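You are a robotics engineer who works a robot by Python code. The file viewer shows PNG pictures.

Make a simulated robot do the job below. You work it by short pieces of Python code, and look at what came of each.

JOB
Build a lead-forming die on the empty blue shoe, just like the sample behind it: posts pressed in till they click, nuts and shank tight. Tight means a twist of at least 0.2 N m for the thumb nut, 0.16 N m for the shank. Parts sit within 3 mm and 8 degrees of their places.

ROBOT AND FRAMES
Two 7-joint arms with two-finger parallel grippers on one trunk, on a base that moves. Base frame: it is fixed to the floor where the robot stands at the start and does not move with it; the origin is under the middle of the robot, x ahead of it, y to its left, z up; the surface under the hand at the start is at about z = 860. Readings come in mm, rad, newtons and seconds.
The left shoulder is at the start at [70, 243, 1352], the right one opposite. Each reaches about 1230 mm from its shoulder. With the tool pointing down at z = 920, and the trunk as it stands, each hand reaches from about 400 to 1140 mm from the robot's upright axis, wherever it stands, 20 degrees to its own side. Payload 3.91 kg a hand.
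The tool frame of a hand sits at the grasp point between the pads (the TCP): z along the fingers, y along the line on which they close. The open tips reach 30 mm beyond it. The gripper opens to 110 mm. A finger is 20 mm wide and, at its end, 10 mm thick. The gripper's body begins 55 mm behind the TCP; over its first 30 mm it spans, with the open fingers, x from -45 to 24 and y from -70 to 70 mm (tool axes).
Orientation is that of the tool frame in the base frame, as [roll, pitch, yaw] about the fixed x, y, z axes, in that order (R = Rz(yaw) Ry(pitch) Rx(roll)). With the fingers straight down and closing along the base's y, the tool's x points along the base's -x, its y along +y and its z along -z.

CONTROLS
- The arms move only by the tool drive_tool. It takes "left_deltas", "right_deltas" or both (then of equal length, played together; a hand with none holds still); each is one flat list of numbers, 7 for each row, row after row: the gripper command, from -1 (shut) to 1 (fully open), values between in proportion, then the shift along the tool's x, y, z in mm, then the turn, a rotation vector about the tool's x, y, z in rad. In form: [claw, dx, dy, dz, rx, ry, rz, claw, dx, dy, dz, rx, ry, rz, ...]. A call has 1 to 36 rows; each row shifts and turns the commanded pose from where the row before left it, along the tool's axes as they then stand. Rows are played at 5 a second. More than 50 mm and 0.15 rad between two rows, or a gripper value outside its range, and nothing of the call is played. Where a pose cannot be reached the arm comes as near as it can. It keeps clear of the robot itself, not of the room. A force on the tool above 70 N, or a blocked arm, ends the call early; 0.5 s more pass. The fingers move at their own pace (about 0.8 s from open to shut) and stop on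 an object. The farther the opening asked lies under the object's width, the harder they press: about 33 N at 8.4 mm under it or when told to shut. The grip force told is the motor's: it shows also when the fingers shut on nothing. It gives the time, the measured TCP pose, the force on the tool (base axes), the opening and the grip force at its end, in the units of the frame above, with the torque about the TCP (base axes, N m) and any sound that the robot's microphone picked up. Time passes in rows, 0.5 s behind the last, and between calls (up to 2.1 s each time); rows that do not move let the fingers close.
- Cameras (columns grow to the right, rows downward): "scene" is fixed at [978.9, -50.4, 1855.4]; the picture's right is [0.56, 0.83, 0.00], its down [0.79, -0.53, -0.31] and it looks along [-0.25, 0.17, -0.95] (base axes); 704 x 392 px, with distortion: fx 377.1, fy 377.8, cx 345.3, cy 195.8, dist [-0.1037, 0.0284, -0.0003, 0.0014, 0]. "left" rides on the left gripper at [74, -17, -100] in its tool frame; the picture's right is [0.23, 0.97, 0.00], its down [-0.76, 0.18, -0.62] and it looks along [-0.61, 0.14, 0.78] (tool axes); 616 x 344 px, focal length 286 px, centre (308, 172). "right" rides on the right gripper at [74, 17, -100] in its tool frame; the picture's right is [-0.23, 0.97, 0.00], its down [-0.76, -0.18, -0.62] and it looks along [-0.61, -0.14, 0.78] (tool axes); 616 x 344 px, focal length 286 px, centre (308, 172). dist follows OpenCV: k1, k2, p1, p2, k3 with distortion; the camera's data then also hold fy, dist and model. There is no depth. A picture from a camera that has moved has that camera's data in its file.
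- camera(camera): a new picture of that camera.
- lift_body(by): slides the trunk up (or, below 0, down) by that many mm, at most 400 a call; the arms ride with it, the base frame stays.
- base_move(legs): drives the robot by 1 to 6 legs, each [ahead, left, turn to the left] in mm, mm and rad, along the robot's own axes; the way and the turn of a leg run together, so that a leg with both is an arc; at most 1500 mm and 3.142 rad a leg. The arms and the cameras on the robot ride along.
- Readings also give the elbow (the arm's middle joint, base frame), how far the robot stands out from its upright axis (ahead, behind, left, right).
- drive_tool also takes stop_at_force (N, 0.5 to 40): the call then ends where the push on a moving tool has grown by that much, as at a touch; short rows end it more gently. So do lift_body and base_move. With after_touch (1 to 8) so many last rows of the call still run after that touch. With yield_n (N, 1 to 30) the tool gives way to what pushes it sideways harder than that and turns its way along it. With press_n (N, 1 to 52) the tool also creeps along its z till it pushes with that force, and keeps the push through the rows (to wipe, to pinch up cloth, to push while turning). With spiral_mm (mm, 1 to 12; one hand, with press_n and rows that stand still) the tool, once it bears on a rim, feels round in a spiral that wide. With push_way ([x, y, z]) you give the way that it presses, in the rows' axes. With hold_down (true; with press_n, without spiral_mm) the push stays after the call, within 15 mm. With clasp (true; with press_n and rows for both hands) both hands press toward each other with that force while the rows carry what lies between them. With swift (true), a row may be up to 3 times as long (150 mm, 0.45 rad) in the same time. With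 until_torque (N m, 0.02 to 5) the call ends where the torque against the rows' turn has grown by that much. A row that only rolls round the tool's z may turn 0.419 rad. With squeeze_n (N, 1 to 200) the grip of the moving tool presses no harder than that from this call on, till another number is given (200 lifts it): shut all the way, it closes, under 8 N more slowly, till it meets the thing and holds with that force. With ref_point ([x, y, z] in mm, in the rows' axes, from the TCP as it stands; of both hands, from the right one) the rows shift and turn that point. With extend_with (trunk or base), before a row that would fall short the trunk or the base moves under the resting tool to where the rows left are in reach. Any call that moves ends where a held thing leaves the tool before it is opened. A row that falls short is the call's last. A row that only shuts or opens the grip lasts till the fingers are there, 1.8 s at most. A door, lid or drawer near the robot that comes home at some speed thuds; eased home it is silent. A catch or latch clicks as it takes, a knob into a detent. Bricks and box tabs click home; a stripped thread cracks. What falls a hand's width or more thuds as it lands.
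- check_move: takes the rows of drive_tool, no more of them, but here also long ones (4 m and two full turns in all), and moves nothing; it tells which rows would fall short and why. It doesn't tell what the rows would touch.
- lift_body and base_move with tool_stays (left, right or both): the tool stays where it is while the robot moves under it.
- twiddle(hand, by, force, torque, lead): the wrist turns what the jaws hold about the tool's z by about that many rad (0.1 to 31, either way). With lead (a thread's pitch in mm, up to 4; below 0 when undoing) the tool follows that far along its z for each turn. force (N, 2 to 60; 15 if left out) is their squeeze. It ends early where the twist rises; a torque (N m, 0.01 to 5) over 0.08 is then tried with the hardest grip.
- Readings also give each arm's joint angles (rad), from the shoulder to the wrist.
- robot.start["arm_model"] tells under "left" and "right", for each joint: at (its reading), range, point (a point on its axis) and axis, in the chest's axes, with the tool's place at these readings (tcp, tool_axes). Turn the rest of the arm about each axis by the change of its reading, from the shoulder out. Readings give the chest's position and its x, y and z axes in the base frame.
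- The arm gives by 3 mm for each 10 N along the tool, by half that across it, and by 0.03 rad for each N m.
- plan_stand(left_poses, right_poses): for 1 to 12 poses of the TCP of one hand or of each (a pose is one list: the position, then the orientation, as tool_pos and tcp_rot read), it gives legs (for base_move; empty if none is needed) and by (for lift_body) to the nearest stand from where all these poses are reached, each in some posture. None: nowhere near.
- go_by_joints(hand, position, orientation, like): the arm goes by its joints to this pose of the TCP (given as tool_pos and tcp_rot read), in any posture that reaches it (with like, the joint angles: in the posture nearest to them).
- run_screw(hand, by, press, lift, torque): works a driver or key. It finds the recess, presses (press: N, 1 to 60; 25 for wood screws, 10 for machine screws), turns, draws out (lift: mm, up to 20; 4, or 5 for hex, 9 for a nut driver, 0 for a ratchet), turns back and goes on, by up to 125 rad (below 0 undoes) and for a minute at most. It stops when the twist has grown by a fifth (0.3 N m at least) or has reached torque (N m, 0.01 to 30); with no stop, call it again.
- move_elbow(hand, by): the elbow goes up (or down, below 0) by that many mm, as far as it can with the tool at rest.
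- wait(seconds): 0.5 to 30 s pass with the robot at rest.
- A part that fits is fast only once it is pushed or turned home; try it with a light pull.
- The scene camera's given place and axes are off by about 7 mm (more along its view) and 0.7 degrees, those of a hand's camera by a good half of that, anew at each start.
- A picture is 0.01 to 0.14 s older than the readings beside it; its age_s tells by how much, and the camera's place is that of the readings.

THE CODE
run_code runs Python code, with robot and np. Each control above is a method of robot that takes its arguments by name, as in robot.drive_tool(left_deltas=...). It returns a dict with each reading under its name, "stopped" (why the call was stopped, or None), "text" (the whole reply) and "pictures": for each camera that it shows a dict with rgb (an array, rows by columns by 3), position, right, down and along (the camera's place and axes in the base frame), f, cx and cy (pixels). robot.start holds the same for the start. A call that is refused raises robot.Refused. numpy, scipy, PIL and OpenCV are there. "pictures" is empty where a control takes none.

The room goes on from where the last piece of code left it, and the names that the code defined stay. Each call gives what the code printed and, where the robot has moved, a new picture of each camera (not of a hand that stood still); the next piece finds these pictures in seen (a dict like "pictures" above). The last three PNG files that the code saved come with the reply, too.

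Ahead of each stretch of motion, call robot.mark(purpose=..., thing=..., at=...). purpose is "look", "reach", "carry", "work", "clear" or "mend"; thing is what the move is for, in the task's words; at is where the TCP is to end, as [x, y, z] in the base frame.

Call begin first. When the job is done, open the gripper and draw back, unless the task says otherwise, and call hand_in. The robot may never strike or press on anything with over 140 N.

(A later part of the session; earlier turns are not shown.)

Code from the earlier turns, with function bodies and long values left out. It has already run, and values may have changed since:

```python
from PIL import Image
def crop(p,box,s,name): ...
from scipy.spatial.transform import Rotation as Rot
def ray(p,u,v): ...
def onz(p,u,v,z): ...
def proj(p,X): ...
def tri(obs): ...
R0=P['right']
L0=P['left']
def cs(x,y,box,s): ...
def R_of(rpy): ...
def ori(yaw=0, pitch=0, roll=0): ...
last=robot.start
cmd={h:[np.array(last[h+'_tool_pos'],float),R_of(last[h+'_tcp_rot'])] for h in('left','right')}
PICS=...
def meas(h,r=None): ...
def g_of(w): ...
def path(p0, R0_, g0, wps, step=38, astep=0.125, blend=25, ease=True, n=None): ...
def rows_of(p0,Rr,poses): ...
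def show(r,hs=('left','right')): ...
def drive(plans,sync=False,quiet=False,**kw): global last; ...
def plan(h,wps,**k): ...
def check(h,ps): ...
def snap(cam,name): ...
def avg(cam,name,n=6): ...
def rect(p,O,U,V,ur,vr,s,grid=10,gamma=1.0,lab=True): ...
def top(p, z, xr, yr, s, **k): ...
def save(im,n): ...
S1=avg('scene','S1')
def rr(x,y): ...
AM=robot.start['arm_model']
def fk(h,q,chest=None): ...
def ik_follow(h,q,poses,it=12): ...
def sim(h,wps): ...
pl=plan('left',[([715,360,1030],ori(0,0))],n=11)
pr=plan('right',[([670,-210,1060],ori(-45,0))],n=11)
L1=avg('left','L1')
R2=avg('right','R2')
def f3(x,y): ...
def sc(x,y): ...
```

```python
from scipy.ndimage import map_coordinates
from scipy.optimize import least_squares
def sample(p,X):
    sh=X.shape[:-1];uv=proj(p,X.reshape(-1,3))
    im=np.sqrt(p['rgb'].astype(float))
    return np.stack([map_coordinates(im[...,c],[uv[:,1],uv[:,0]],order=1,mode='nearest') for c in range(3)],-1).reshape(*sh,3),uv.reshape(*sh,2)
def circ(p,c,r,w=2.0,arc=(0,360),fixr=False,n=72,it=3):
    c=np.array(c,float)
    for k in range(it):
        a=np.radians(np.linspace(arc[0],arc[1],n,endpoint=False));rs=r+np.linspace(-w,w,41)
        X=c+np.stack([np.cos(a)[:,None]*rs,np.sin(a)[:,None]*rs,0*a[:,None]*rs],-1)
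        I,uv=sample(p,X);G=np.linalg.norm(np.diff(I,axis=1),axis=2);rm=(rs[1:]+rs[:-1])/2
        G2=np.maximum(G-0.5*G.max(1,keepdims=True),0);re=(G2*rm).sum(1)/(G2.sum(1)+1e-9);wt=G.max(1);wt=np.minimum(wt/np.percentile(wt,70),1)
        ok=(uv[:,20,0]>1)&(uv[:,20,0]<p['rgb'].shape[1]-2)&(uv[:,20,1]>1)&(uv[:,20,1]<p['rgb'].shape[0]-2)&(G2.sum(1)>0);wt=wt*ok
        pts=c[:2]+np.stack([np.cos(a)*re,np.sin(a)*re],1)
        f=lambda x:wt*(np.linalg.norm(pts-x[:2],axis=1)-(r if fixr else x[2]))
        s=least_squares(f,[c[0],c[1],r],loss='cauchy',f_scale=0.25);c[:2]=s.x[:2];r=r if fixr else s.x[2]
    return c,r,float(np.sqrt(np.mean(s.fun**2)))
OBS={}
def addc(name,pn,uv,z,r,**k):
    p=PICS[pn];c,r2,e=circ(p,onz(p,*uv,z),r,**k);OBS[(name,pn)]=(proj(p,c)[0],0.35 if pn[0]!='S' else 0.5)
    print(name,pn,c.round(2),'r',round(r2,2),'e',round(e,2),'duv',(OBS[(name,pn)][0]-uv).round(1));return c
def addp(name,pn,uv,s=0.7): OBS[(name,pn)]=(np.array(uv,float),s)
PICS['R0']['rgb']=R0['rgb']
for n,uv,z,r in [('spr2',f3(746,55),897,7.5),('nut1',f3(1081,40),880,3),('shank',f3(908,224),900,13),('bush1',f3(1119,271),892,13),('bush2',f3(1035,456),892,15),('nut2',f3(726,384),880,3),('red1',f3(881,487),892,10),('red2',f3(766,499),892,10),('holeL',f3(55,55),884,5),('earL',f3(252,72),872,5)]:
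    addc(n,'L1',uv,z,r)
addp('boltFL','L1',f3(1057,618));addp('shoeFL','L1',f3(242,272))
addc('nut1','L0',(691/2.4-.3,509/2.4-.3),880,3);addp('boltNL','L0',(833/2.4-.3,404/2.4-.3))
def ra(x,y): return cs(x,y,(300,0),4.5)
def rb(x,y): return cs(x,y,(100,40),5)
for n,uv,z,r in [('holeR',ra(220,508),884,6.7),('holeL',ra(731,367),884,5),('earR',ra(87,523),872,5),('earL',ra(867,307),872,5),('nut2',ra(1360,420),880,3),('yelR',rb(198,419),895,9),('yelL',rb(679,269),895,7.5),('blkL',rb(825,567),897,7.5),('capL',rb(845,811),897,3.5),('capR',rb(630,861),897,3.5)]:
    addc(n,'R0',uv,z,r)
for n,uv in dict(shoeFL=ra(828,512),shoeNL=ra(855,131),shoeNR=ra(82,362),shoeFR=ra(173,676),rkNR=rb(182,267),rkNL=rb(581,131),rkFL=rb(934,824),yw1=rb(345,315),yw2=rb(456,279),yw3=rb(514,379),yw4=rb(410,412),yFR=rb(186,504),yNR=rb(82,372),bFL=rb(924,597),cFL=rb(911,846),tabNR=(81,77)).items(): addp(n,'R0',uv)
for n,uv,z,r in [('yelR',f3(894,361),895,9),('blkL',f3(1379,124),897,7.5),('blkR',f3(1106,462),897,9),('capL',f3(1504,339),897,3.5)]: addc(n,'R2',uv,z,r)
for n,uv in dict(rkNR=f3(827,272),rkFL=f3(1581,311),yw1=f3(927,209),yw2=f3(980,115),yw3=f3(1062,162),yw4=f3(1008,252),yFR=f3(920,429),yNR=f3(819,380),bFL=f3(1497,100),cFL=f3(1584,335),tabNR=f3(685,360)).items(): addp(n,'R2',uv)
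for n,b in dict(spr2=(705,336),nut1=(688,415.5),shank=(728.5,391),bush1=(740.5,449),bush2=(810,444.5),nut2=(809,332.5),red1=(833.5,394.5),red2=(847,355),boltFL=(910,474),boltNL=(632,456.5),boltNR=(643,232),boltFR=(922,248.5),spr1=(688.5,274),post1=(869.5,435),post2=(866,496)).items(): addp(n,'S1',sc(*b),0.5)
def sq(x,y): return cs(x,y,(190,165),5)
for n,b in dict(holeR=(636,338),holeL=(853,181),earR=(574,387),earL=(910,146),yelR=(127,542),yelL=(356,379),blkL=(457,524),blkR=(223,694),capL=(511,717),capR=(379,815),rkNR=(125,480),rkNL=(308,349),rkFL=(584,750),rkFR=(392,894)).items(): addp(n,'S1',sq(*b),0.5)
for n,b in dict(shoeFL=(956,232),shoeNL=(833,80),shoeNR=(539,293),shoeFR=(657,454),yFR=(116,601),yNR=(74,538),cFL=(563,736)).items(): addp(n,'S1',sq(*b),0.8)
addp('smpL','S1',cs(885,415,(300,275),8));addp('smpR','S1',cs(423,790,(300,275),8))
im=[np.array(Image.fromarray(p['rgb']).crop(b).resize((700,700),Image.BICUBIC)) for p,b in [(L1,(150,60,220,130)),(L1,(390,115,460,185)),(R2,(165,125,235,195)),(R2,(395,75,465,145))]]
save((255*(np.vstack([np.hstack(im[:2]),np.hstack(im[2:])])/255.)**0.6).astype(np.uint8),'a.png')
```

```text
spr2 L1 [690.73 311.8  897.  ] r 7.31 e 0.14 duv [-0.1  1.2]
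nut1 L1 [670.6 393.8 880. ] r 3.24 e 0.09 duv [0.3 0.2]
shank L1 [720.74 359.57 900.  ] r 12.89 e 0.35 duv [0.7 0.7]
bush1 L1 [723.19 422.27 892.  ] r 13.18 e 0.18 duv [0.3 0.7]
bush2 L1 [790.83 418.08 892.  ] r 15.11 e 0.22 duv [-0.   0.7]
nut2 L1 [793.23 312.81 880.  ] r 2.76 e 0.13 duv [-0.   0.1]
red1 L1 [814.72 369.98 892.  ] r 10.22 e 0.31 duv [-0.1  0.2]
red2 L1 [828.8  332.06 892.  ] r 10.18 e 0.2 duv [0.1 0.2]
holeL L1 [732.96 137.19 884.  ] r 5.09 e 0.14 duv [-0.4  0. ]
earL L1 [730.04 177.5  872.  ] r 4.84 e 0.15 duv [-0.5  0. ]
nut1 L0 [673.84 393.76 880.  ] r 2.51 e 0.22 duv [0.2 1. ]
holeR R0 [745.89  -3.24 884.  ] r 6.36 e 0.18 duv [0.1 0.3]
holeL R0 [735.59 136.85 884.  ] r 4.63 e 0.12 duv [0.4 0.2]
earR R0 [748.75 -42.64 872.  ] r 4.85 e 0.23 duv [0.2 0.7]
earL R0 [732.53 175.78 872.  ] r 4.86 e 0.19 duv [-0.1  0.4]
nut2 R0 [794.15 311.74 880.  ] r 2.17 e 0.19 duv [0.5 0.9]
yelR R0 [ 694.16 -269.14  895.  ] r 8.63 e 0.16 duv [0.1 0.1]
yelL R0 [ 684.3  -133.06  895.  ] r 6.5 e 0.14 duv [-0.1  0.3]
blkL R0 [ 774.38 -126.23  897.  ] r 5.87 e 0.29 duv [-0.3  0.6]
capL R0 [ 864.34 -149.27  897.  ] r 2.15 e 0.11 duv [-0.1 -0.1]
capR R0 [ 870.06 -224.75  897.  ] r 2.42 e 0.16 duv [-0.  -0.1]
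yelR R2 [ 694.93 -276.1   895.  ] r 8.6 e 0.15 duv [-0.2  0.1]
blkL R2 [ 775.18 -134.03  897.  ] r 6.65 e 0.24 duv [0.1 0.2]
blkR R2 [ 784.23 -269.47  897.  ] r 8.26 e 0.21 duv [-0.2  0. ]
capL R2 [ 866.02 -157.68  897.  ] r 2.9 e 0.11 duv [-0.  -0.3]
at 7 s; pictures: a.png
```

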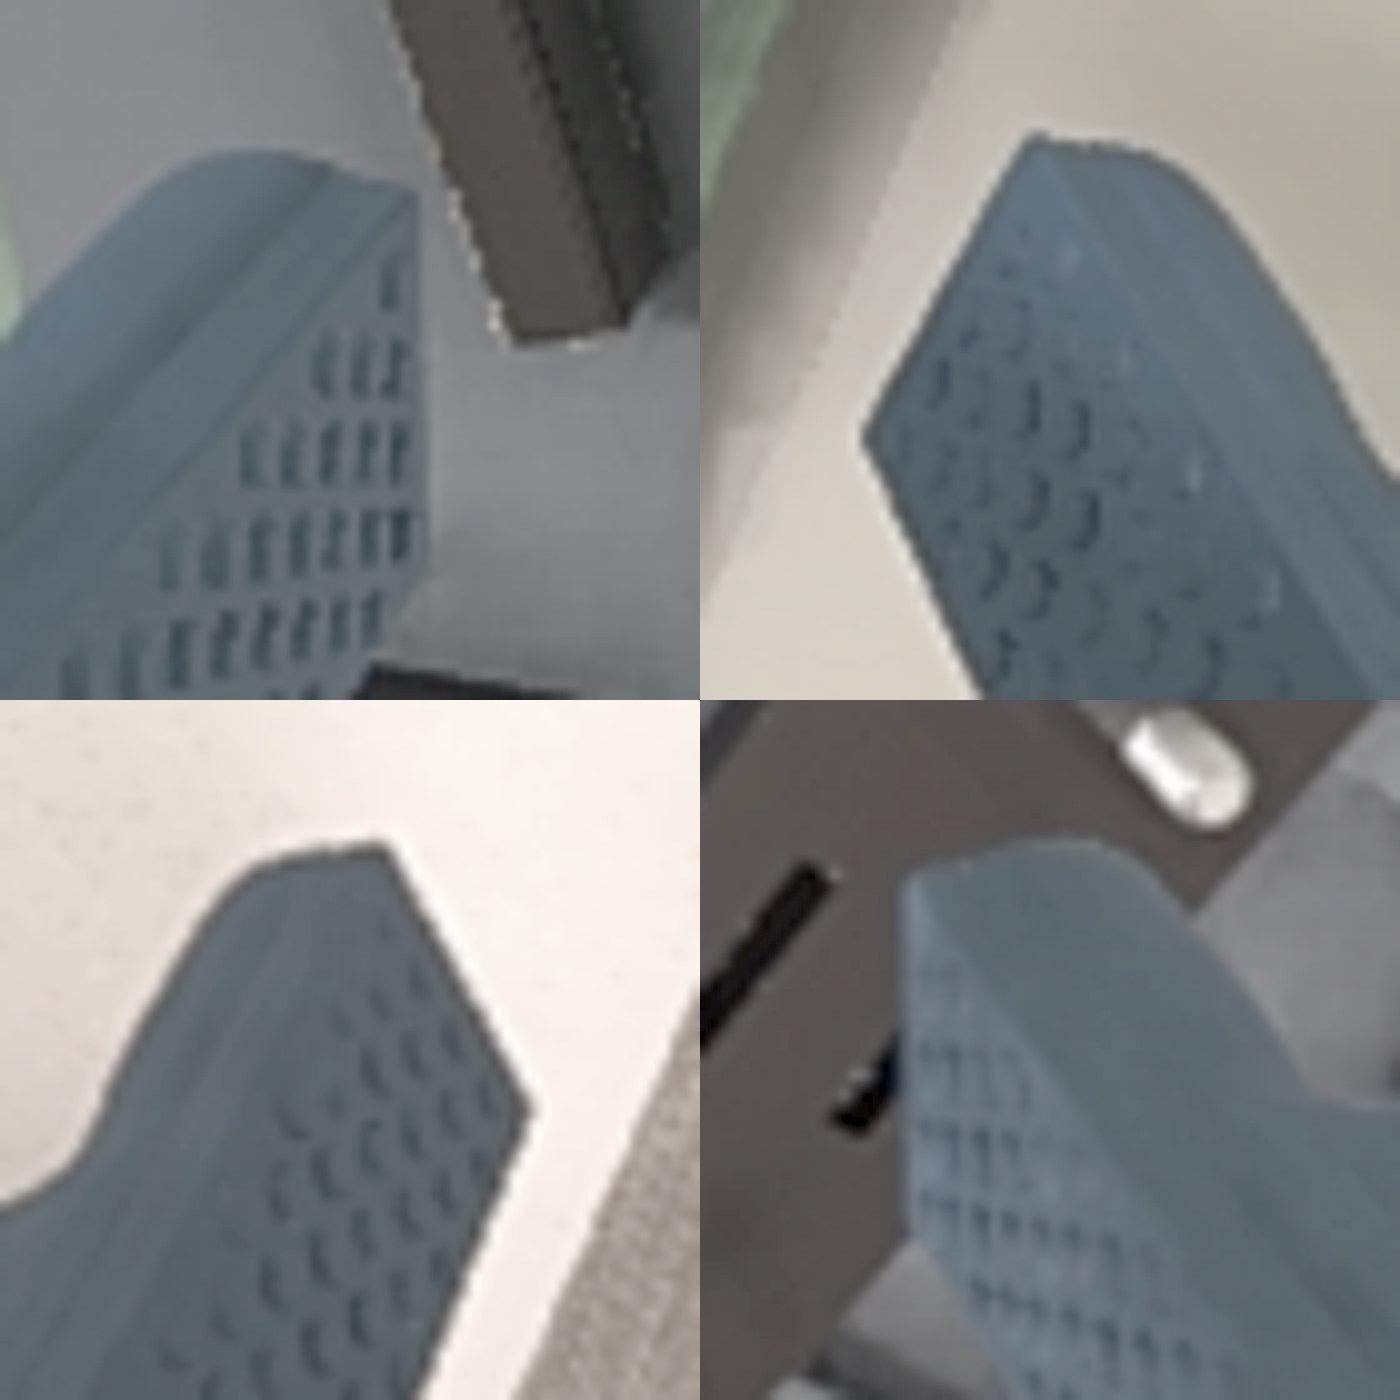

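```python
def Rc(p): return np.array([p['right'],p['down'],p['along']]).T
NOM={}
for h in('left','right'):
    Ts=[];Rs=[]
    for n,p in PICS.items():
        if p.get('hand')==h:
            R=R_of(p['tr']);Ts.append(R.inv().apply(p['position']-p['tp']));Rs.append(R.inv()*Rot.from_matrix(Rc(p)))
    NOM[h]=(np.mean(Ts,0),Rot.concatenate(Rs).mean());print(h,np.round(Ts,2))
CAL={'left':np.zeros(6),'right':np.zeros(6),'scene':np.zeros(6)};DP={}
def corr(p,cal=None,dp=None):
    c=CAL[p.get('hand','scene')] if cal is None else cal
    M=Rc(p);pos=p['position']+M@c[:3];M=M@Rot.from_rotvec(c[3:]).as_matrix()
    if dp is not None:
        Q=Rot.from_rotvec(dp[3:]).as_matrix();pos=p['tp']+Q@(pos-p['tp'])+dp[:3];M=Q@M
    return dict(p,position=pos,right=M[:,0],down=M[:,1],along=M[:,2])
def toolcam(h,cal=None,rgb=None):
    M=NOM[h][1].as_matrix()
    return corr(dict(position=NOM[h][0],right=M[:,0],down=M[:,1],along=M[:,2],f=286.2,cx=308.,cy=172.,hand=h,rgb=rgb),cal)
def C(n): return corr(PICS[n],dp=DP.get(n))
TIPS=[('left',1,-54.9,(191.3,78.5)),('left',-1,-54.9,(192.7,116.7)),('left',1,54.9,(422.5,127.8)),('left',-1,54.9,(405.6,157.8)),
      ('right',1,-54.9,(203.0,138.7)),('right',-1,-54.9,(218.1,165.5)),('right',1,54.9,(414.8,92.2)),('right',-1,54.9,(415.3,128))]
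for h,s,y,uv in TIPS: print(h,s,y,(proj(toolcam(h),[10*s,y,30])[0]-uv).round(1))
im=[np.array(Image.fromarray(p['rgb']).crop((u-20,v-20,u+20,v+20)).resize((400,400),Image.BICUBIC)) for p,(u,v) in [(L1,(72,229)),(L1,(202,246)),(L1,(461,281)),(L1,(551,292)),(R2,(110,287)),(R2,(184,276)),(R2,(398,246)),(R2,(501,231))]]
save((255*(np.vstack([np.hstack(im[:4]),np.hstack(im[4:])])/255.)**0.5).astype(np.uint8),'a.png')
```

```text
left [[  73.59  -16.78 -101.21]
 [  73.09  -18.88 -100.67]]
right [[  73.21   17.52 -100.95]
 [  73.87   17.04 -100.39]
 [  73.68   16.82 -100.84]]
left 1 -54.9 [10.7 10. ]
left -1 -54.9 [9.2 8.1]
left 1 54.9 [-7.2  6.3]
left -1 54.9 [-6.2  5.9]
right 1 -54.9 [-0.4 -5.2]
right -1 -54.9 [ 0.3 -2.4]
right 1 54.9 [ 1.6 -4.2]
right -1 54.9 [ 1.  -3.5]
at 7 s; pictures: a.png
```

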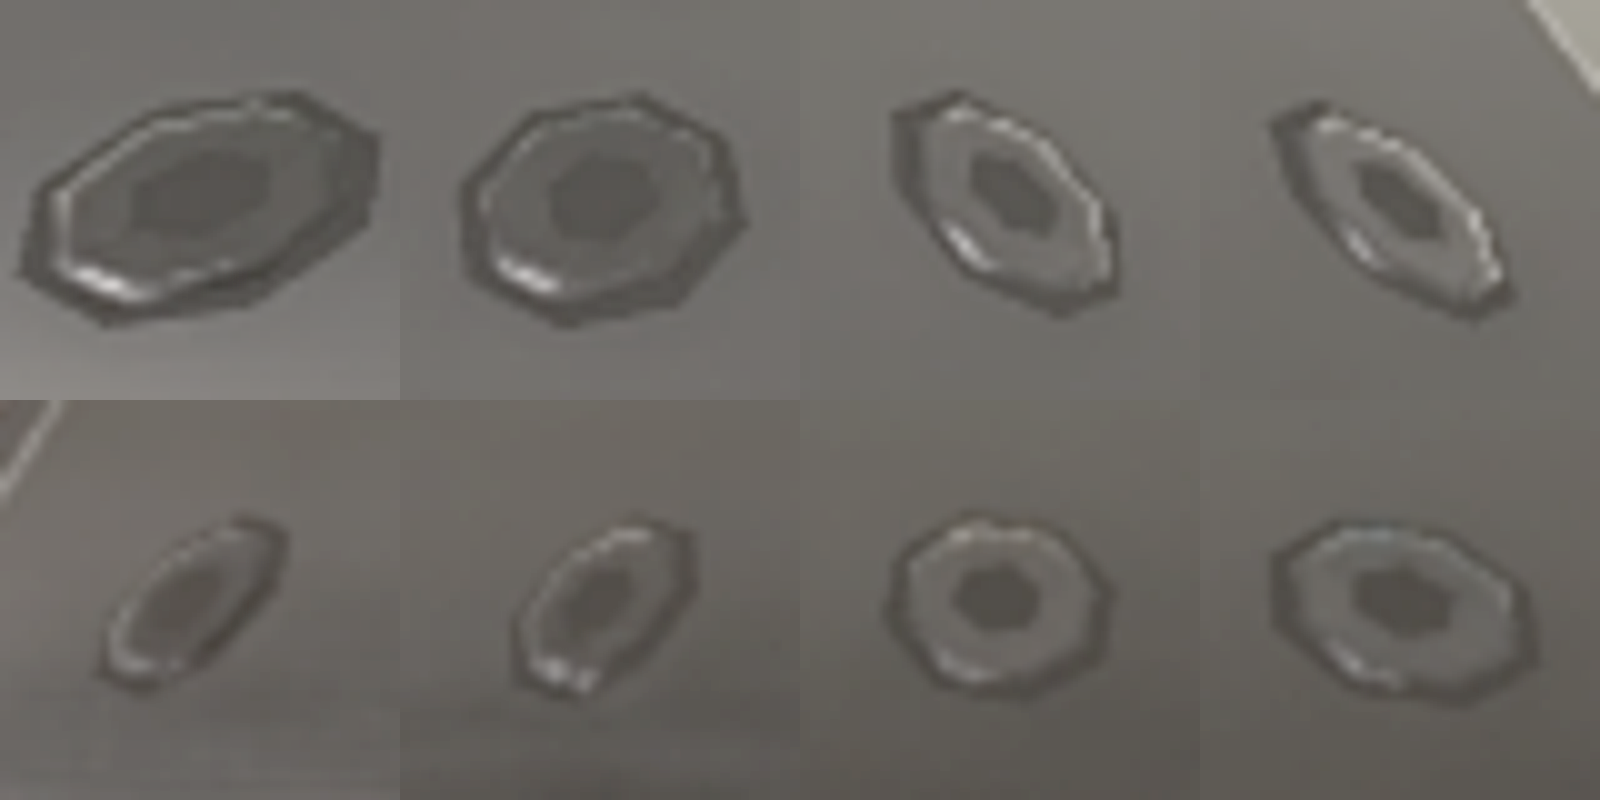

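```python
last=robot.wait(seconds=0.5);show(last)
for h in('left','right'):
    p=robot.camera(camera=h)['pictures'][h];t,R=meas(h)
    print(h,p['position'],PICS['L1' if h=='left' else 'R2']['position'],R.inv().apply(p['position']-t).round(2),(R.inv()*Rot.from_matrix(Rc(p))).as_matrix().T.round(4),'cmd',cmd[h][0])
```

```text
left pos [ 712.2  363.  1030.2] rel.rot [ 0.26  0.   -0.03] F [-0.1, -0.7, 0.4] M [0.0, -0.04, 0.02] w 109.8 gf 0.0 elb [528.0, 44.5, 1571.1] q [2.08, -0.41, 2.505, 1.929, 1.276, 0.784, 1.97]
right pos [ 668.7 -210.4 1062.9] rel.rot [ -0.21  -0.11 -44.95] F [-0.3, -0.1, 0.1] M [-0.02, 0.01, 0.02] w 109.8 gf 0.1 elb [403.2, -626.4, 1162.5] q [1.016, 0.852, -1.082, 2.073, -1.873, 1.785, -1.257]
t 7.1 chest [12.6, -2.6, 1350.3] stopped: None | 
left [ 639.1  343.8 1130.8] [ 639.2  344.2 1130.6] [  73.09  -18.78 -100.69] [[ 0.2273  0.9738  0.0019]
 [-0.7624  0.1792 -0.6218]
 [-0.6059  0.1399  0.7832]] cmd [ 715.  360. 1030.]
right [ 628.7 -145.9 1163.6] [ 628.7 -145.7 1163.5] [  73.68   17.02 -100.91] [[-0.2287  0.9735  0.002 ]
 [-0.761  -0.1775 -0.624 ]
 [-0.6071 -0.1442  0.7814]] cmd [ 670. -210. 1060.]
at 7 s; pictures: scene
```

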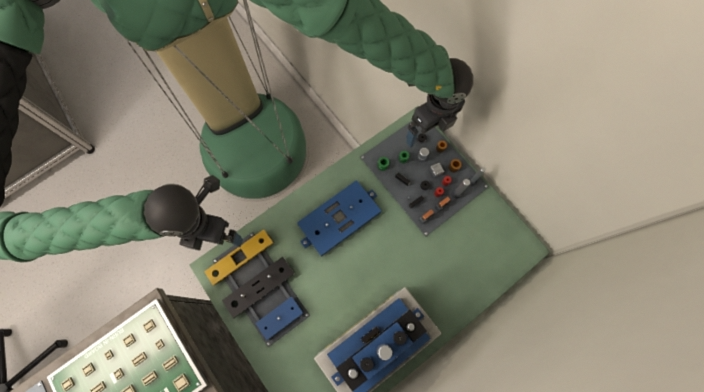

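```python
NOM['left']=(np.array([73.6,-17.0,-100.8]),NOM['left'][1]);NOM['right']=(np.array([73.6,17.0,-100.8]),NOM['right'][1])
SCR={'left':[(71.5,227.8),(201.8,245.2),(462.0,280.0),(550.5,291.6)],'right':[(107.6,287.2),(183.2,276.0),(397.3,245.2),(500.7,230.7)]}
PT={};GP=np.array([24,-70,36,20,10,30.0,0])
SAMEZ=[['holeL','holeR','shoeFL','shoeNL','shoeNR','shoeFR'],['earL','earR'],['boltFL','boltNL','boltNR','boltFR'],['rkNR','rkNL','rkFL','rkFR'],['yelL','yelR','yw1','yw2','yw3','yw4','yFR','yNR'],['blkL','blkR','bFL'],['capL','capR','cFL'],['nut1','nut2'],['red1','red2'],['bush1','bush2'],['spr1','spr2']]
ZPRI={}
from scipy.sparse import lil_matrix
def BA(verbose=True,sp=0.7,sr=0.002):
    global GP
    names=sorted({k[0] for k in OBS});names=[n for n in names if sum(k[0]==n for k in OBS)>=2 or any(n in g for g in SAMEZ) or n in ZPRI]
    pn=sorted({k[1] for k in OBS if k[1][0]!='S'})
    for n in names:
        if n not in PT:
            o=[(C(k[1]),*OBS[k][0]) for k in OBS if k[0]==n]
            PT[n]=tri(o)[0] if len(o)>1 else onz(*o[0],885)
    x0=np.r_[CAL['left'],CAL['right'],CAL['scene'],GP,np.concatenate([DP.get(n,np.zeros(6)) for n in pn]),np.concatenate([PT[n] for n in names])]
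    ix={n:i for i,n in enumerate(names)}
    byp={q:[k for k in OBS if k[1]==q and k[0] in ix] for q in {k[1] for k in OBS}}
    def un(x): return dict(left=x[:6],right=x[6:12],scene=x[12:18]),x[18:25],{n:x[25+6*i:31+6*i] for i,n in enumerate(pn)},x[25+6*len(pn):].reshape(-1,3)
    def f(x,rep=False):
        cal,gp,dp,X=un(x);r=[]
        for q,ks in sorted(byp.items()):
            if not ks: continue
            p=corr(PICS[q],cal[PICS[q].get('hand','scene')],dp.get(q))
            e=proj(p,X[[ix[k[0]] for k in ks]])-np.array([OBS[k][0] for k in ks])
            r.append((e/np.array([OBS[k][1] for k in ks])[:,None]).ravel())
            if rep: print(q,'rms',np.sqrt((e**2).mean()).round(2),[(k[0],v.round(1).tolist()) for k,v in zip(ks,e) if np.abs(v).max()>1.0],dp.get(q,np.zeros(6)).round(4))
        for h in('left','right'):
            tc=toolcam(h,cal[h]);T=[t for t in TIPS if t[0]==h]
            e=proj(tc,[[gp[4]*t[1],t[2]+np.sign(t[2])*gp[6],gp[5]] for t in T])-np.array([t[3] for t in T]);r.append(e.ravel()/0.5)
            e2=proj(tc,[[gp[0],y,gp[1]] for y in(-gp[2],-gp[3],gp[3],gp[2])])-np.array(SCR[h]);r.append(e2.ravel()/0.4)
            if rep: print(h,'tips',e.round(1).tolist(),'scr',e2.round(1).tolist())
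            r.append(cal[h]/[4,4,6,.008,.008,.008])
        r.append(cal['scene']/[7,7,14,.013,.013,.013]);r.append([(gp[4]-10)/0.5,(gp[5]-30)/0.5,gp[6]/0.3,(gp[0]-24)/3])
        for n in pn: r.append(dp[n]/[sp,sp,sp,sr,sr,sr])
        for g in SAMEZ:
            z=X[[ix[n] for n in g if n in ix],2]
            if len(z)>1: r.append((z-z.mean())/0.15)
        r.append([(X[ix[n],2]-z)/s for n,(z,s) in ZPRI.items() if n in ix])
        return np.concatenate(r)
    s=least_squares(f,x0,loss='soft_l1',f_scale=2,x_scale='jac',max_nfev=40)
    cal,GP,dp,X=un(s.x);CAL.update(cal);DP.update(dp);PT.update({n:X[i] for n,i in ix.items()})
    sd=np.sqrt(np.diag(np.linalg.pinv(s.jac.T@s.jac)))
    if verbose:
        f(s.x,True)
        for i,h in enumerate(CAL): print(h,CAL[h][:3].round(2),np.degrees(CAL[h][3:]).round(2),'sd',sd[6*i:6*i+3].round(2),np.degrees(sd[6*i+3:6*i+6]).round(2))
        print('GP',GP.round(2),'cost',s.cost)
    return dict(zip(names,sd[25+6*len(pn):].reshape(-1,3)))
sd=BA()
for n in sd: print(n,PT[n].round(1),sd[n].round(1))
```

```text
L0 rms 0.1 [] [-0.0095  0.0014 -0.0719 -0.      0.0001  0.0001]
L1 rms 0.07 [] [-0.1892  0.039  -0.1416  0.0002  0.0004 -0.0005]
R0 rms 0.57 [('bFL', [-0.1, 3.8])] [ 1.390e-01 -3.794e-01  9.598e-01 -7.000e-04 -2.100e-03 -1.400e-03]
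R2 rms 0.24 [] [ 7.210e-02  3.677e-01 -6.086e-01  1.000e-04  1.000e-03  8.000e-04]
S1 rms 0.26 [] [0. 0. 0. 0. 0. 0.]
left tips [[0.3, -0.1], [-0.1, 0.1], [-0.1, -0.1], [-0.0, 0.5]] scr [[-0.0, 0.1], [-0.0, 0.0], [-0.1, -0.2], [0.1, 0.0]]
right tips [[-0.0, -0.3], [0.1, 0.6], [0.2, 0.3], [-0.2, -1.3]] scr [[0.1, -0.3], [-0.1, 0.1], [-0.0, 0.3], [0.0, -0.0]]
left [-0.93  0.63 10.2 ] [-0.6   0.14  0.21] sd [0.29 0.63 0.88] [0.23 0.11 0.06]
right [ 0.46 -2.43 -1.25] [-0.27 -0.06  0.35] sd [0.32 0.65 0.93] [0.21 0.12 0.07]
scene [-3.31  1.16  7.5 ] [ 0.3  -0.59 -0.5 ] sd [4.86 5.39 2.39] [0.31 0.26 0.14]
GP [ 23.02 -62.9   45.34  24.89   9.57  29.94   0.15] cost 28.980972551666298
bFL [ 807.  -108.5  882.2] [1.5 1.  1.9]
blkL [ 783.5 -131.9  882.2] [1.2 0.9 1.9]
blkR [ 792.4 -274.8  882.2] [1.4 1.4 1.9]
boltFL [894.2 462.8 861.7] [2.  1.4 2.2]
boltFR [908.2 239.8 861.7] [1.9 1.7 2.2]
boltNL [617.4 444.4 861.6] [1.4 1.2 2.2]
boltNR [631.2 220.9 861.7] [1.8 1.7 2.2]
bush1 [731.9 424.2 886.4] [1.2 1.  2.3]
bush2 [799.6 420.  886.4] [1.6 1.1 2.3]
cFL [ 902.6 -141.3  881.5] [1.8 1.1 1.8]
capL [ 879.9 -157.4  881.5] [1.6 1.  1.8]
capR [ 885.1 -237.1  881.5] [1.7 1.4 1.8]
earL [738.2 180.6 865.3] [1.  0.7 1.4]
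earR [752.7 -43.3 865.3] [1.1 0.8 1.4]
holeL [740.9 140.7 877.3] [1.  0.7 1.4]
holeR [750.3  -2.9 877.3] [1.1 0.8 1.4]
nut1 [678.9 395.  878.3] [0.9 0.7 1.5]
nut2 [799.1 315.4 878.2] [1.2 0.7 1.5]
red1 [822.7 371.8 887.3] [1.5 0.8 1.9]
red2 [836.5 334.1 887.3] [1.6 0.8 1.9]
rkFL [ 911.6 -136.3  862.7] [1.9 1.1 2.1]
rkFR [ 919.8 -254.4  862.7] [2.  1.8 2.1]
rkNL [ 655.4 -153.8  862.7] [1.1 1.2 2.1]
rkNR [ 663.5 -271.2  862.7] [1.1 1.5 2.1]
shank [725.7 360.9 903.5] [1.3 0.7 2.7]
shoeFL [793.2 172.  877.3] [1.2 0.8 1.4]
shoeFR [806.5 -26.6 877.3] [1.6 1.1 1.4]
shoeNL [685.2 164.2 877.3] [1.2 1.  1.4]
shoeNR [697.8 -33.3 877.3] [1.2 1.  1.4]
spr1 [684.4 254.2 889. ] [1.8 1.7 2.6]
spr2 [699.6 313.9 889. ] [1.  0.7 2.6]
tabNR [ 632.9 -347.3  838.9] [1.4 4.6 6.2]
yFR [ 721.9 -301.2  879.7] [1.3 1.7 2. ]
yNR [ 678.8 -303.   879.7] [1.2 1.7 2. ]
yelL [ 689.2 -138.4  879.7] [1.1 1.  2. ]
yelR [ 698.3 -281.3  879.7] [1.1 1.5 2. ]
yw1 [ 679.8 -226.9  879.7] [1.1 1.3 2. ]
yw2 [ 678.1 -194.1  879.7] [1.1 1.1 2. ]
yw3 [ 707.8 -192.3  879.7] [1.2 1.1 2. ]
yw4 [ 710.2 -225.   879.7] [1.2 1.3 2. ]
at 7 s; pictures: none, as the robot has not moved
```

```python
save(top(C('S1'),0,(-500,450),(300,700),1.6,grid=50,gamma=0.8),'a.png')
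save(top(C('L0'),0,(500,900),(300,600),3,grid=20,gamma=0.6),'b.png')
save(top(C('L1'),858,(660,1000),(380,540),4,grid=10,gamma=0.7),'c.png')
for uv in [(418,106),(552,254)]: print(onz(C('S1'),*uv,858))
o,d1=ray(C('S1'),556,254);o,d2=ray(C('S1'),703,205);print(o,d1/d1[1],d2/d2[1])
print(onz(C('L0'),369,137,858))
```

```text
[583.92659868 457.02535894 858.        ]
[1145.6714905   493.65717906  858.        ]
[ 976.07078972  -52.48597672 1847.9005873 ] [ 0.31673937  1.         -1.78193392] [ 0.31532954  1.         -0.95976985]
[578.87812714 455.02748161 858.        ]
at 7 s; pictures: a.png, b.png, c.png
```

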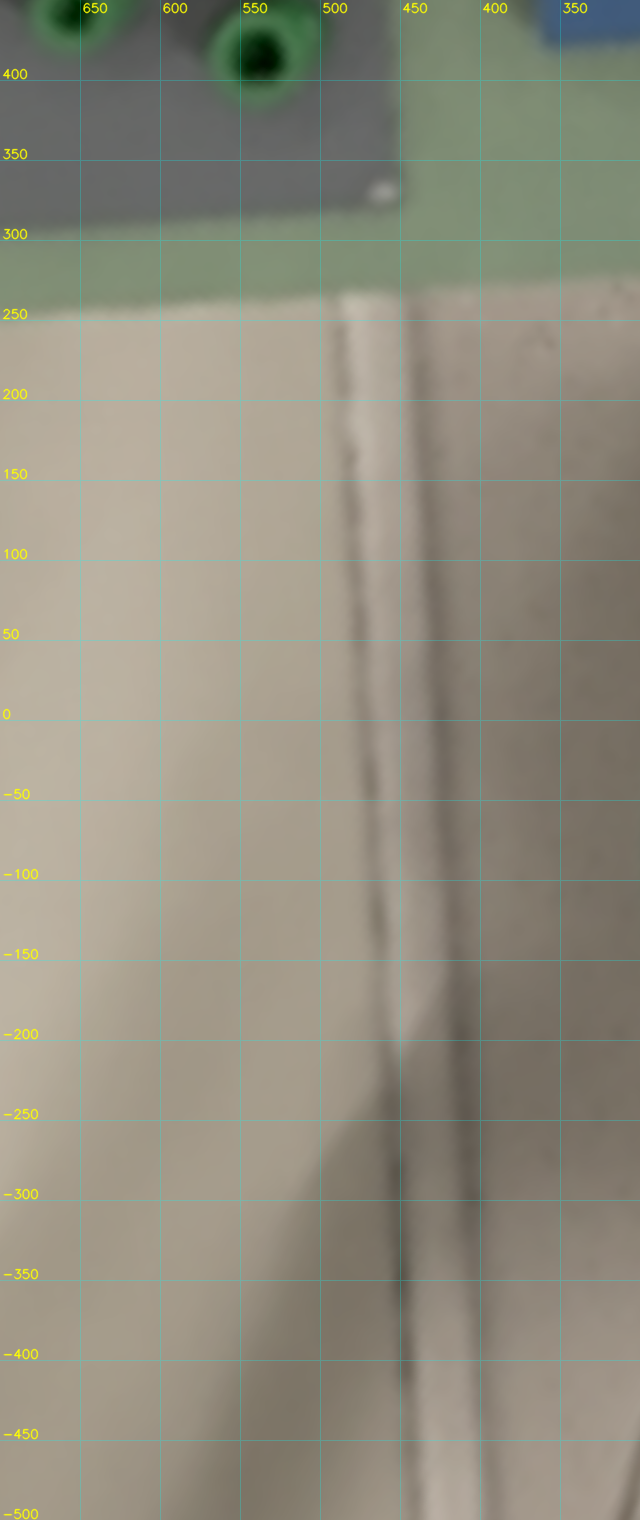

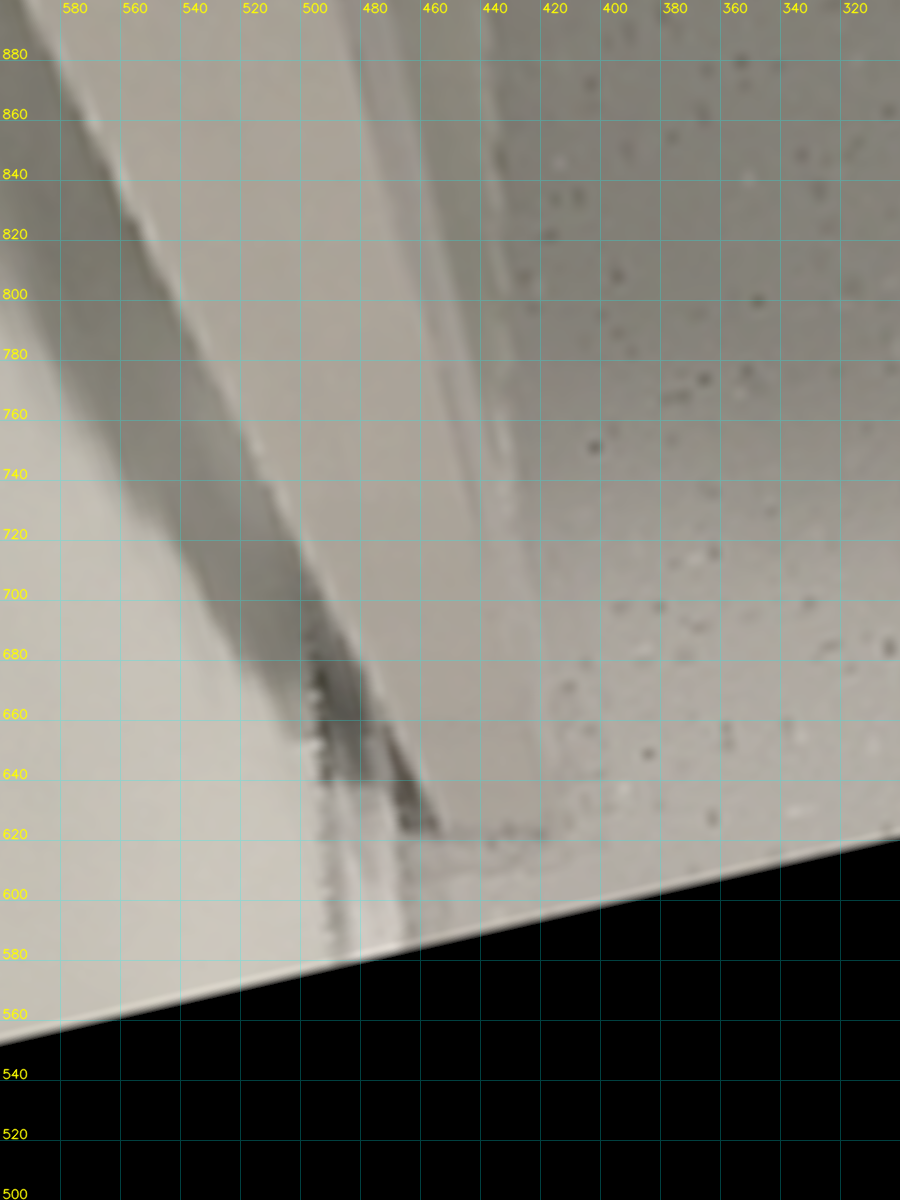

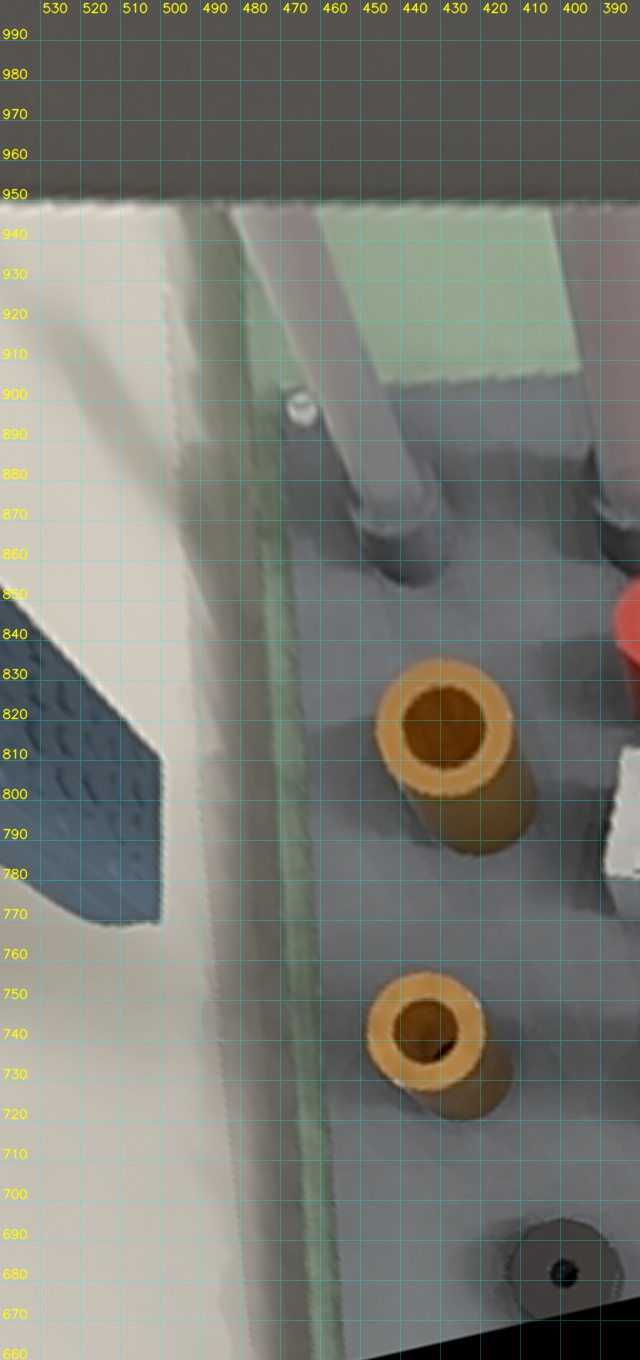

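```python
def wall(x): return 477+0.0655*(x-600)
tc=toolcam('left')
def onplane(p,u,v,ax,val):
    o,d=ray(p,u,v);return o+d*(val-o[ax])/d[ax]
for uv in [f3(142,563),f3(1668,790),f3(1848,1015),(0,236)]: print(onplane(tc,*uv,0,23).round(1))
tcr=toolcam('right')
for uv in [f3(1574,592),(587,272),f3(300,785),(55,336),(575,290)]: print(onplane(tcr,*uv,0,23).round(1))
robot.mark(purpose='reach',thing='thick post',at=[800,370,1015])
r=drive({'left':plan('left',[([800,370,1015],ori(0,0))])})
L2=avg('left','L2');S3=avg('scene','S3')
crop(L2,(0,0,616,280),3,'a.png');crop(S3,(390,50,520,200),7,'b.png');crop(S1,(260,195,400,345),7,'c.png')
print(R_of(L2['tr']).inv().apply(L2['position']-L2['tp']))
```

```text
[ 23.  -53.8 -55.2]
[ 23.   52.8 -55. ]
[ 23.   53.4 -71.1]
[ 23.  -53.3 -65.9]
[ 23.   53.9 -55.2]
[ 23.   53.8 -73.4]
[ 23.  -53.2 -54.4]
[ 23.  -52.1 -73.5]
[ 23.   50.2 -76.1]
left err vs cmd [-0.7  1.1  0.3] [-0.09  0.23  0.03]
left pos [ 799.3  371.1 1015.3] rel.rot [-0.09  0.23  0.03] F [0.2, -0.7, -0.9] M [-0.02, 0.01, 0.01] w 109.8 gf 0.0 elb [551.5, 66.4, 1529.3] q [1.981, -0.374, 2.447, 1.702, 1.19, 0.859, 2.128]
t 8.3 chest [15.2, -3.3, 1349.7] stopped: None | left joints allow a turn about the tool's z of: [5.236, -0.873]
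[  74.61603026  -16.71749994 -101.37585129]
at 8 s; pictures: scene, left, a.png, b.png, c.png
```

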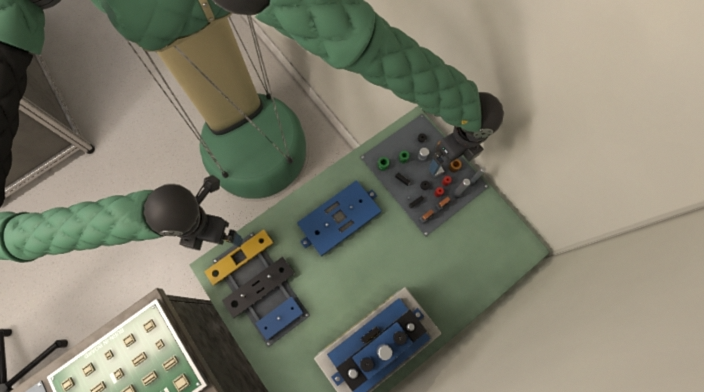

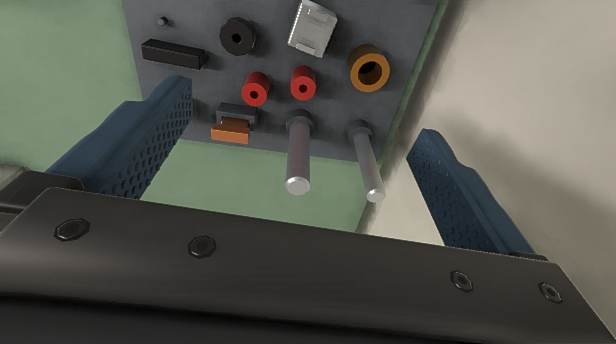

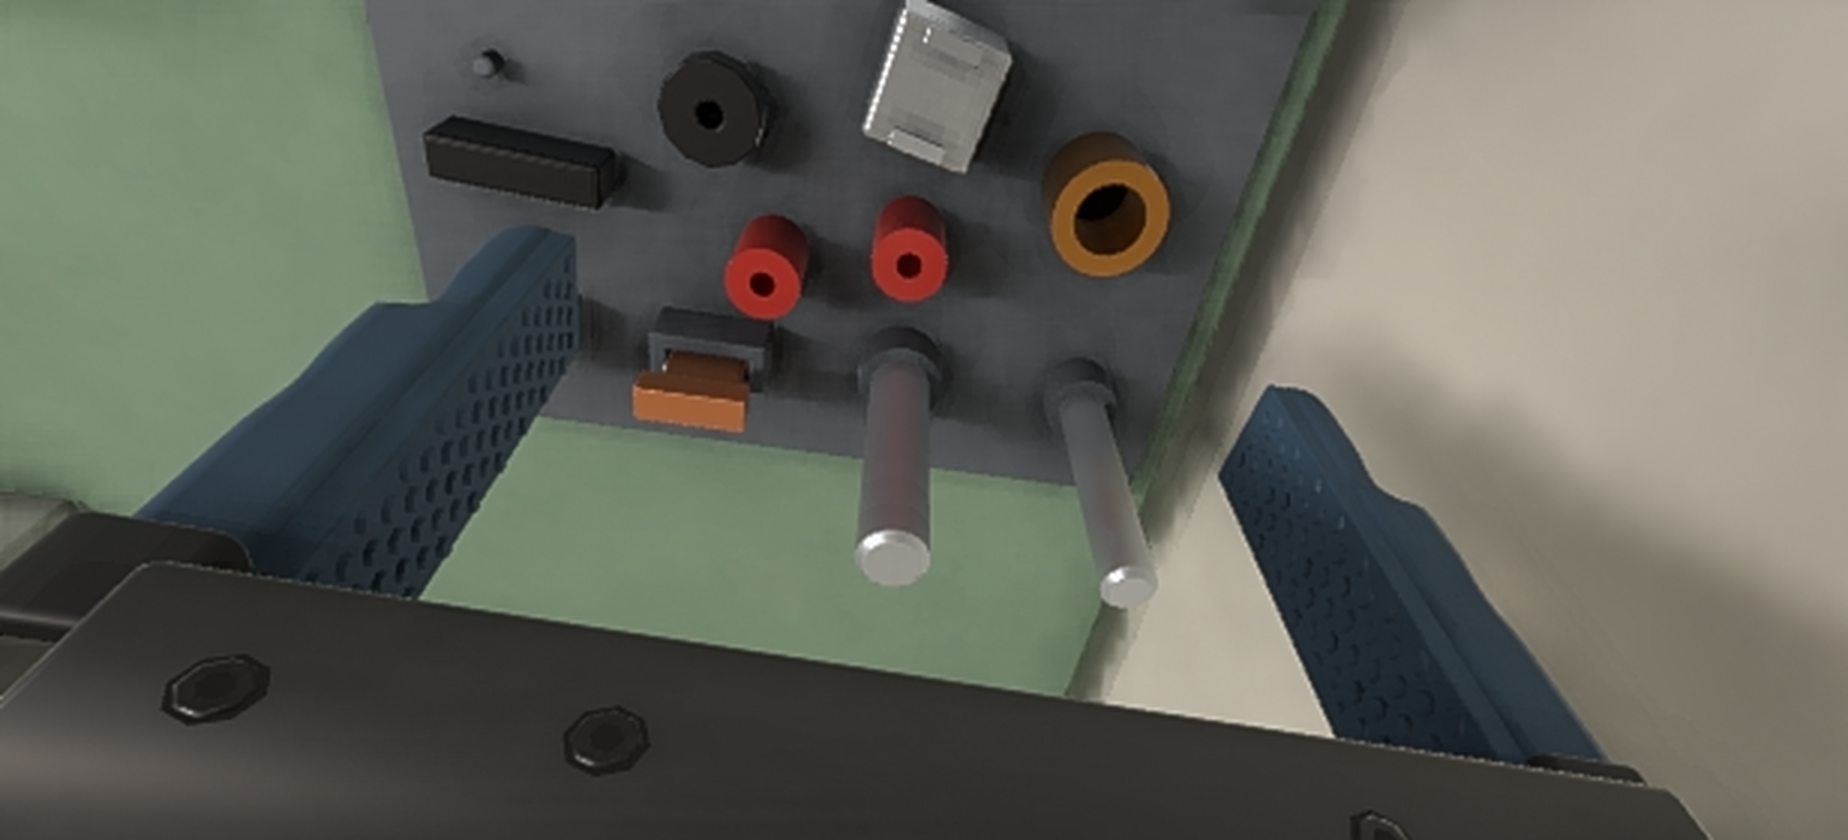

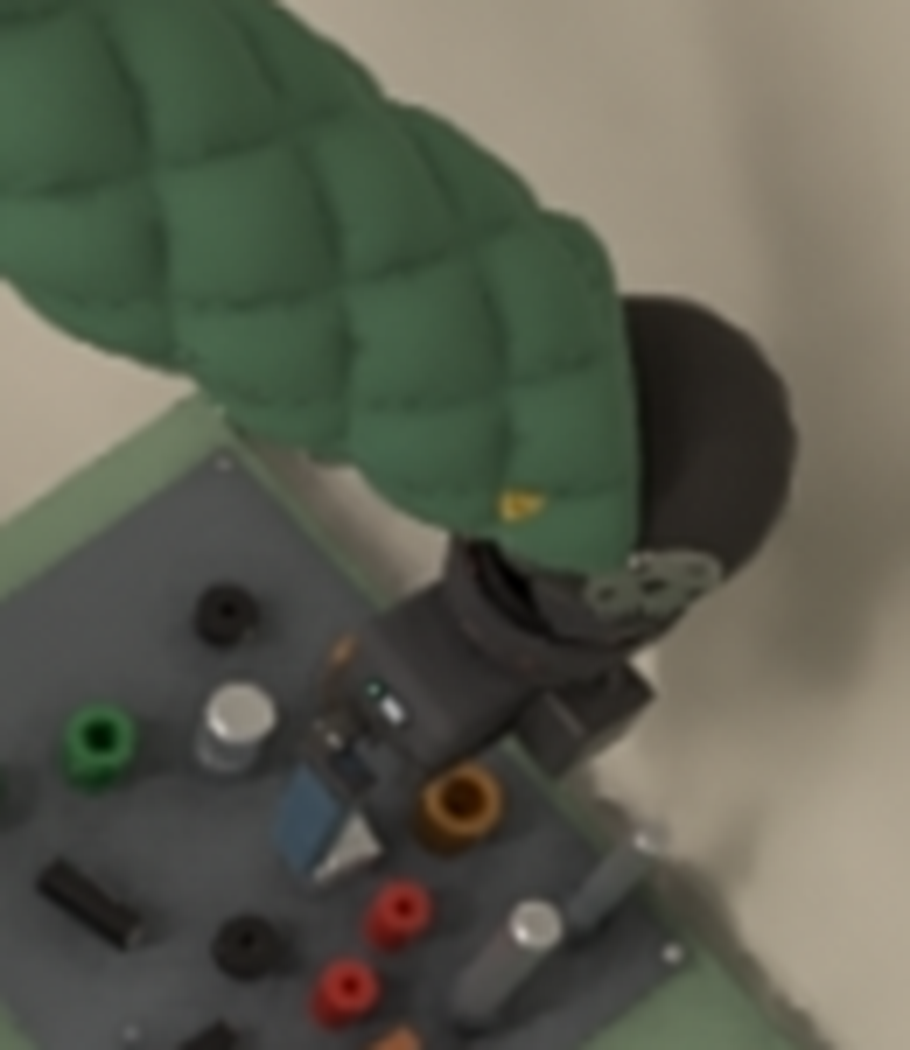

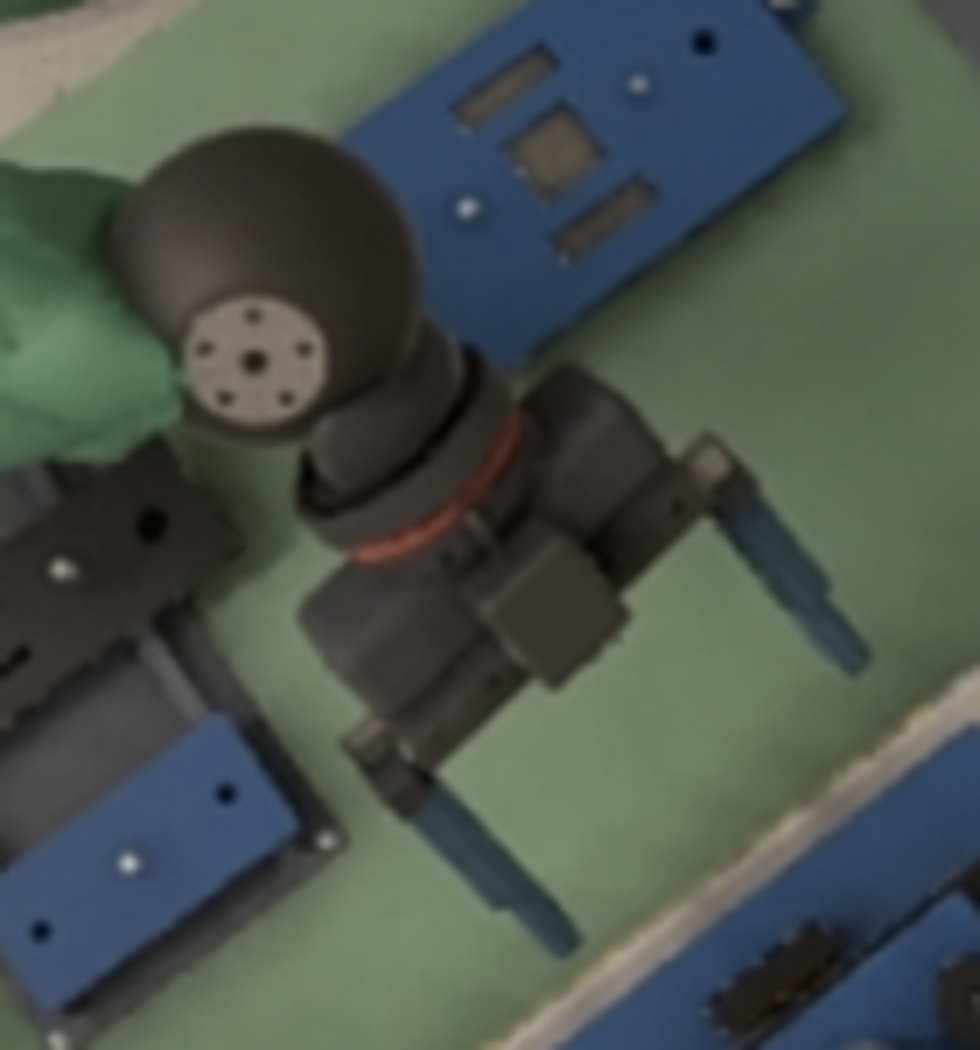

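```python
def addk(name,pn,r,uv=None,z=None,**k):
    # refine a circle at the calibrated height of a known point
    p=C(pn);c0=PT[name] if uv is None else onz(p,*uv,z if z is not None else PT[name][2])
    c,r2,e=circ(p,c0,r,**k);OBS[(name,pn)]=(proj(p,c)[0],0.3)
    print(name,pn,c.round(2),'r',round(r2,2),'e',round(e,2),'d',(c-PT[name]).round(2) if name in PT else '');return c
for n,r_ in [('nut2',3),('red1',10),('red2',10),('bush2',15)]: addk(n,'L2',r_)
for n,r_ in [('nut2',3),('red1',10),('red2',10),('bush2',15),('bush1',13),('nut1',3),('holeL',5),('spr2',7.3)]: addk(n,'L1',r_)
addp('post1','L2',f3(892,561),0.6);addp('post2','L2',f3(1128,589),0.6)
addp('an1','L2',f3(863,128));addp('an2','L2',f3(965,172));addp('an3','L2',f3(1013,57))
addp('an1','L1',cs(187,692,(270,90),16));addp('an2','L1',cs(597,832,(270,90),16));addp('an3','L1',cs(778,440,(270,90),16));addp('an4','L1',cs(338,288,(270,90),16))
SAMEZ+= [['an1','an2','an3','an4'],['post1','post2']]
OBS.pop(('bFL','R0'));OBS.pop(('tabNR','R0'));
sd=BA()
for n in ['post1','post2','red1','red2','bush2','nut2','an1','an2','an3','an4','holeL','holeR','boltFL']: print(n,PT[n].round(1),sd[n].round(1))
a=top(C('L2'),PT['post1'][2],(845,890),(360,460),14,grid=5,gamma=0.8);b=top(C('L2'),872,(845,895),(360,460),14,grid=5,gamma=0.6)
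save(np.vstack([a,b]),'a.png')
```

```text
nut2 L2 [799.51 315.8  878.24] r 3.17 e 0.12 d [0.4  0.39 0.  ]
red1 L2 [822.92 372.37 887.29] r 10.26 e 0.24 d [0.24 0.56 0.  ]
red2 L2 [837.21 334.53 887.29] r 10.25 e 0.2 d [0.74 0.47 0.  ]
bush2 L2 [799.47 420.94 886.37] r 15.26 e 0.16 d [-0.17  0.89  0.  ]
nut2 L1 [799.11 315.47 878.24] r 2.71 e 0.13 d [-0.    0.05  0.  ]
red1 L1 [822.65 371.81 887.29] r 10.19 e 0.31 d [-0.03 -0.01  0.  ]
red2 L1 [836.48 334.06 887.29] r 10.16 e 0.2 d [ 0.01 -0.    0.  ]
bush2 L1 [799.63 420.01 886.37] r 15.15 e 0.21 d [-0.02 -0.04  0.  ]
bush1 L1 [731.88 424.14 886.37] r 13.18 e 0.17 d [-0.02 -0.02  0.  ]
nut1 L1 [678.91 395.03 878.25] r 3.17 e 0.09 d [-0.02  0.01  0.  ]
holeL L1 [740.88 140.64 877.29] r 5.05 e 0.13 d [ 0.03 -0.03  0.  ]
spr2 L1 [699.57 313.91 889.04] r 7.33 e 0.14 d [-0. -0.  0.]
L0 rms 0.1 [] [ 3.230e-02  1.339e-01 -6.300e-03  1.000e-04 -0.000e+00  2.000e-04]
L1 rms 0.13 [] [-2.665e-01  2.158e-01  1.271e-01  4.000e-04  2.000e-04 -3.000e-04]
L2 rms 0.13 [] [-7.580e-02 -3.348e-01 -5.612e-01 -1.000e-04  3.000e-04 -4.000e-04]
R0 rms 0.21 [] [ 1.1380e-01 -3.2470e-01  1.1335e+00 -6.0000e-04 -2.0000e-03 -1.3000e-03]
R2 rms 0.2 [] [ 2.253e-01  3.282e-01 -4.971e-01  3.000e-04  7.000e-04  6.000e-04]
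S1 rms 0.28 [('shoeNR', [-0.6, -1.0]), ('yNR', [0.1, -1.0])] [0. 0. 0. 0. 0. 0.]
left tips [[0.3, -0.1], [-0.1, 0.1], [-0.1, -0.1], [-0.1, 0.5]] scr [[-0.0, 0.1], [-0.0, 0.0], [-0.1, -0.2], [0.1, -0.0]]
right tips [[-0.0, -0.3], [0.1, 0.6], [0.2, 0.3], [-0.2, -1.3]] scr [[0.1, -0.3], [-0.1, 0.1], [-0.0, 0.3], [-0.0, -0.0]]
left [-0.93  0.57 10.18] [-0.63  0.14  0.21] sd [0.29 0.61 0.88] [0.22 0.11 0.06]
right [ 0.44 -2.5  -1.28] [-0.29 -0.04  0.36] sd [0.31 0.62 0.93] [0.2  0.11 0.07]
scene [-3.85 -0.79  6.16] [ 0.2  -0.55 -0.59] sd [4.83 5.22 2.12] [0.3  0.26 0.13]
GP [ 23.06 -62.89  45.34  24.89   9.58  29.94   0.15] cost 24.48439108085436
post1 [865.5 378.2 957.7] [1.5 0.7 1.7]
post2 [861.5 435.7 957.7] [1.5 1.1 1.7]
red1 [822.4 372.  887.9] [1.1 0.6 1.7]
red2 [836.5 334.3 887.9] [1.1 0.6 1.7]
bush2 [798.9 420.  887.8] [1.1 0.8 1.8]
nut2 [799.1 315.6 878.5] [0.9 0.5 1.4]
an1 [792.  353.8 884.7] [1.2 0.7 2.2]
an2 [796.5 380.6 884.7] [1.2 0.7 2.2]
an3 [768.5 384.9 884.7] [1.  0.7 2.1]
an4 [764.3 358.  884.7] [1.3 0.8 2.2]
holeL [740.9 140.9 877.5] [0.9 0.6 1.3]
holeR [750.4  -2.8 877.5] [1.  0.7 1.3]
boltFL [894.  463.1 862.4] [1.7 1.3 2.1]
at 8 s; pictures: a.png
```

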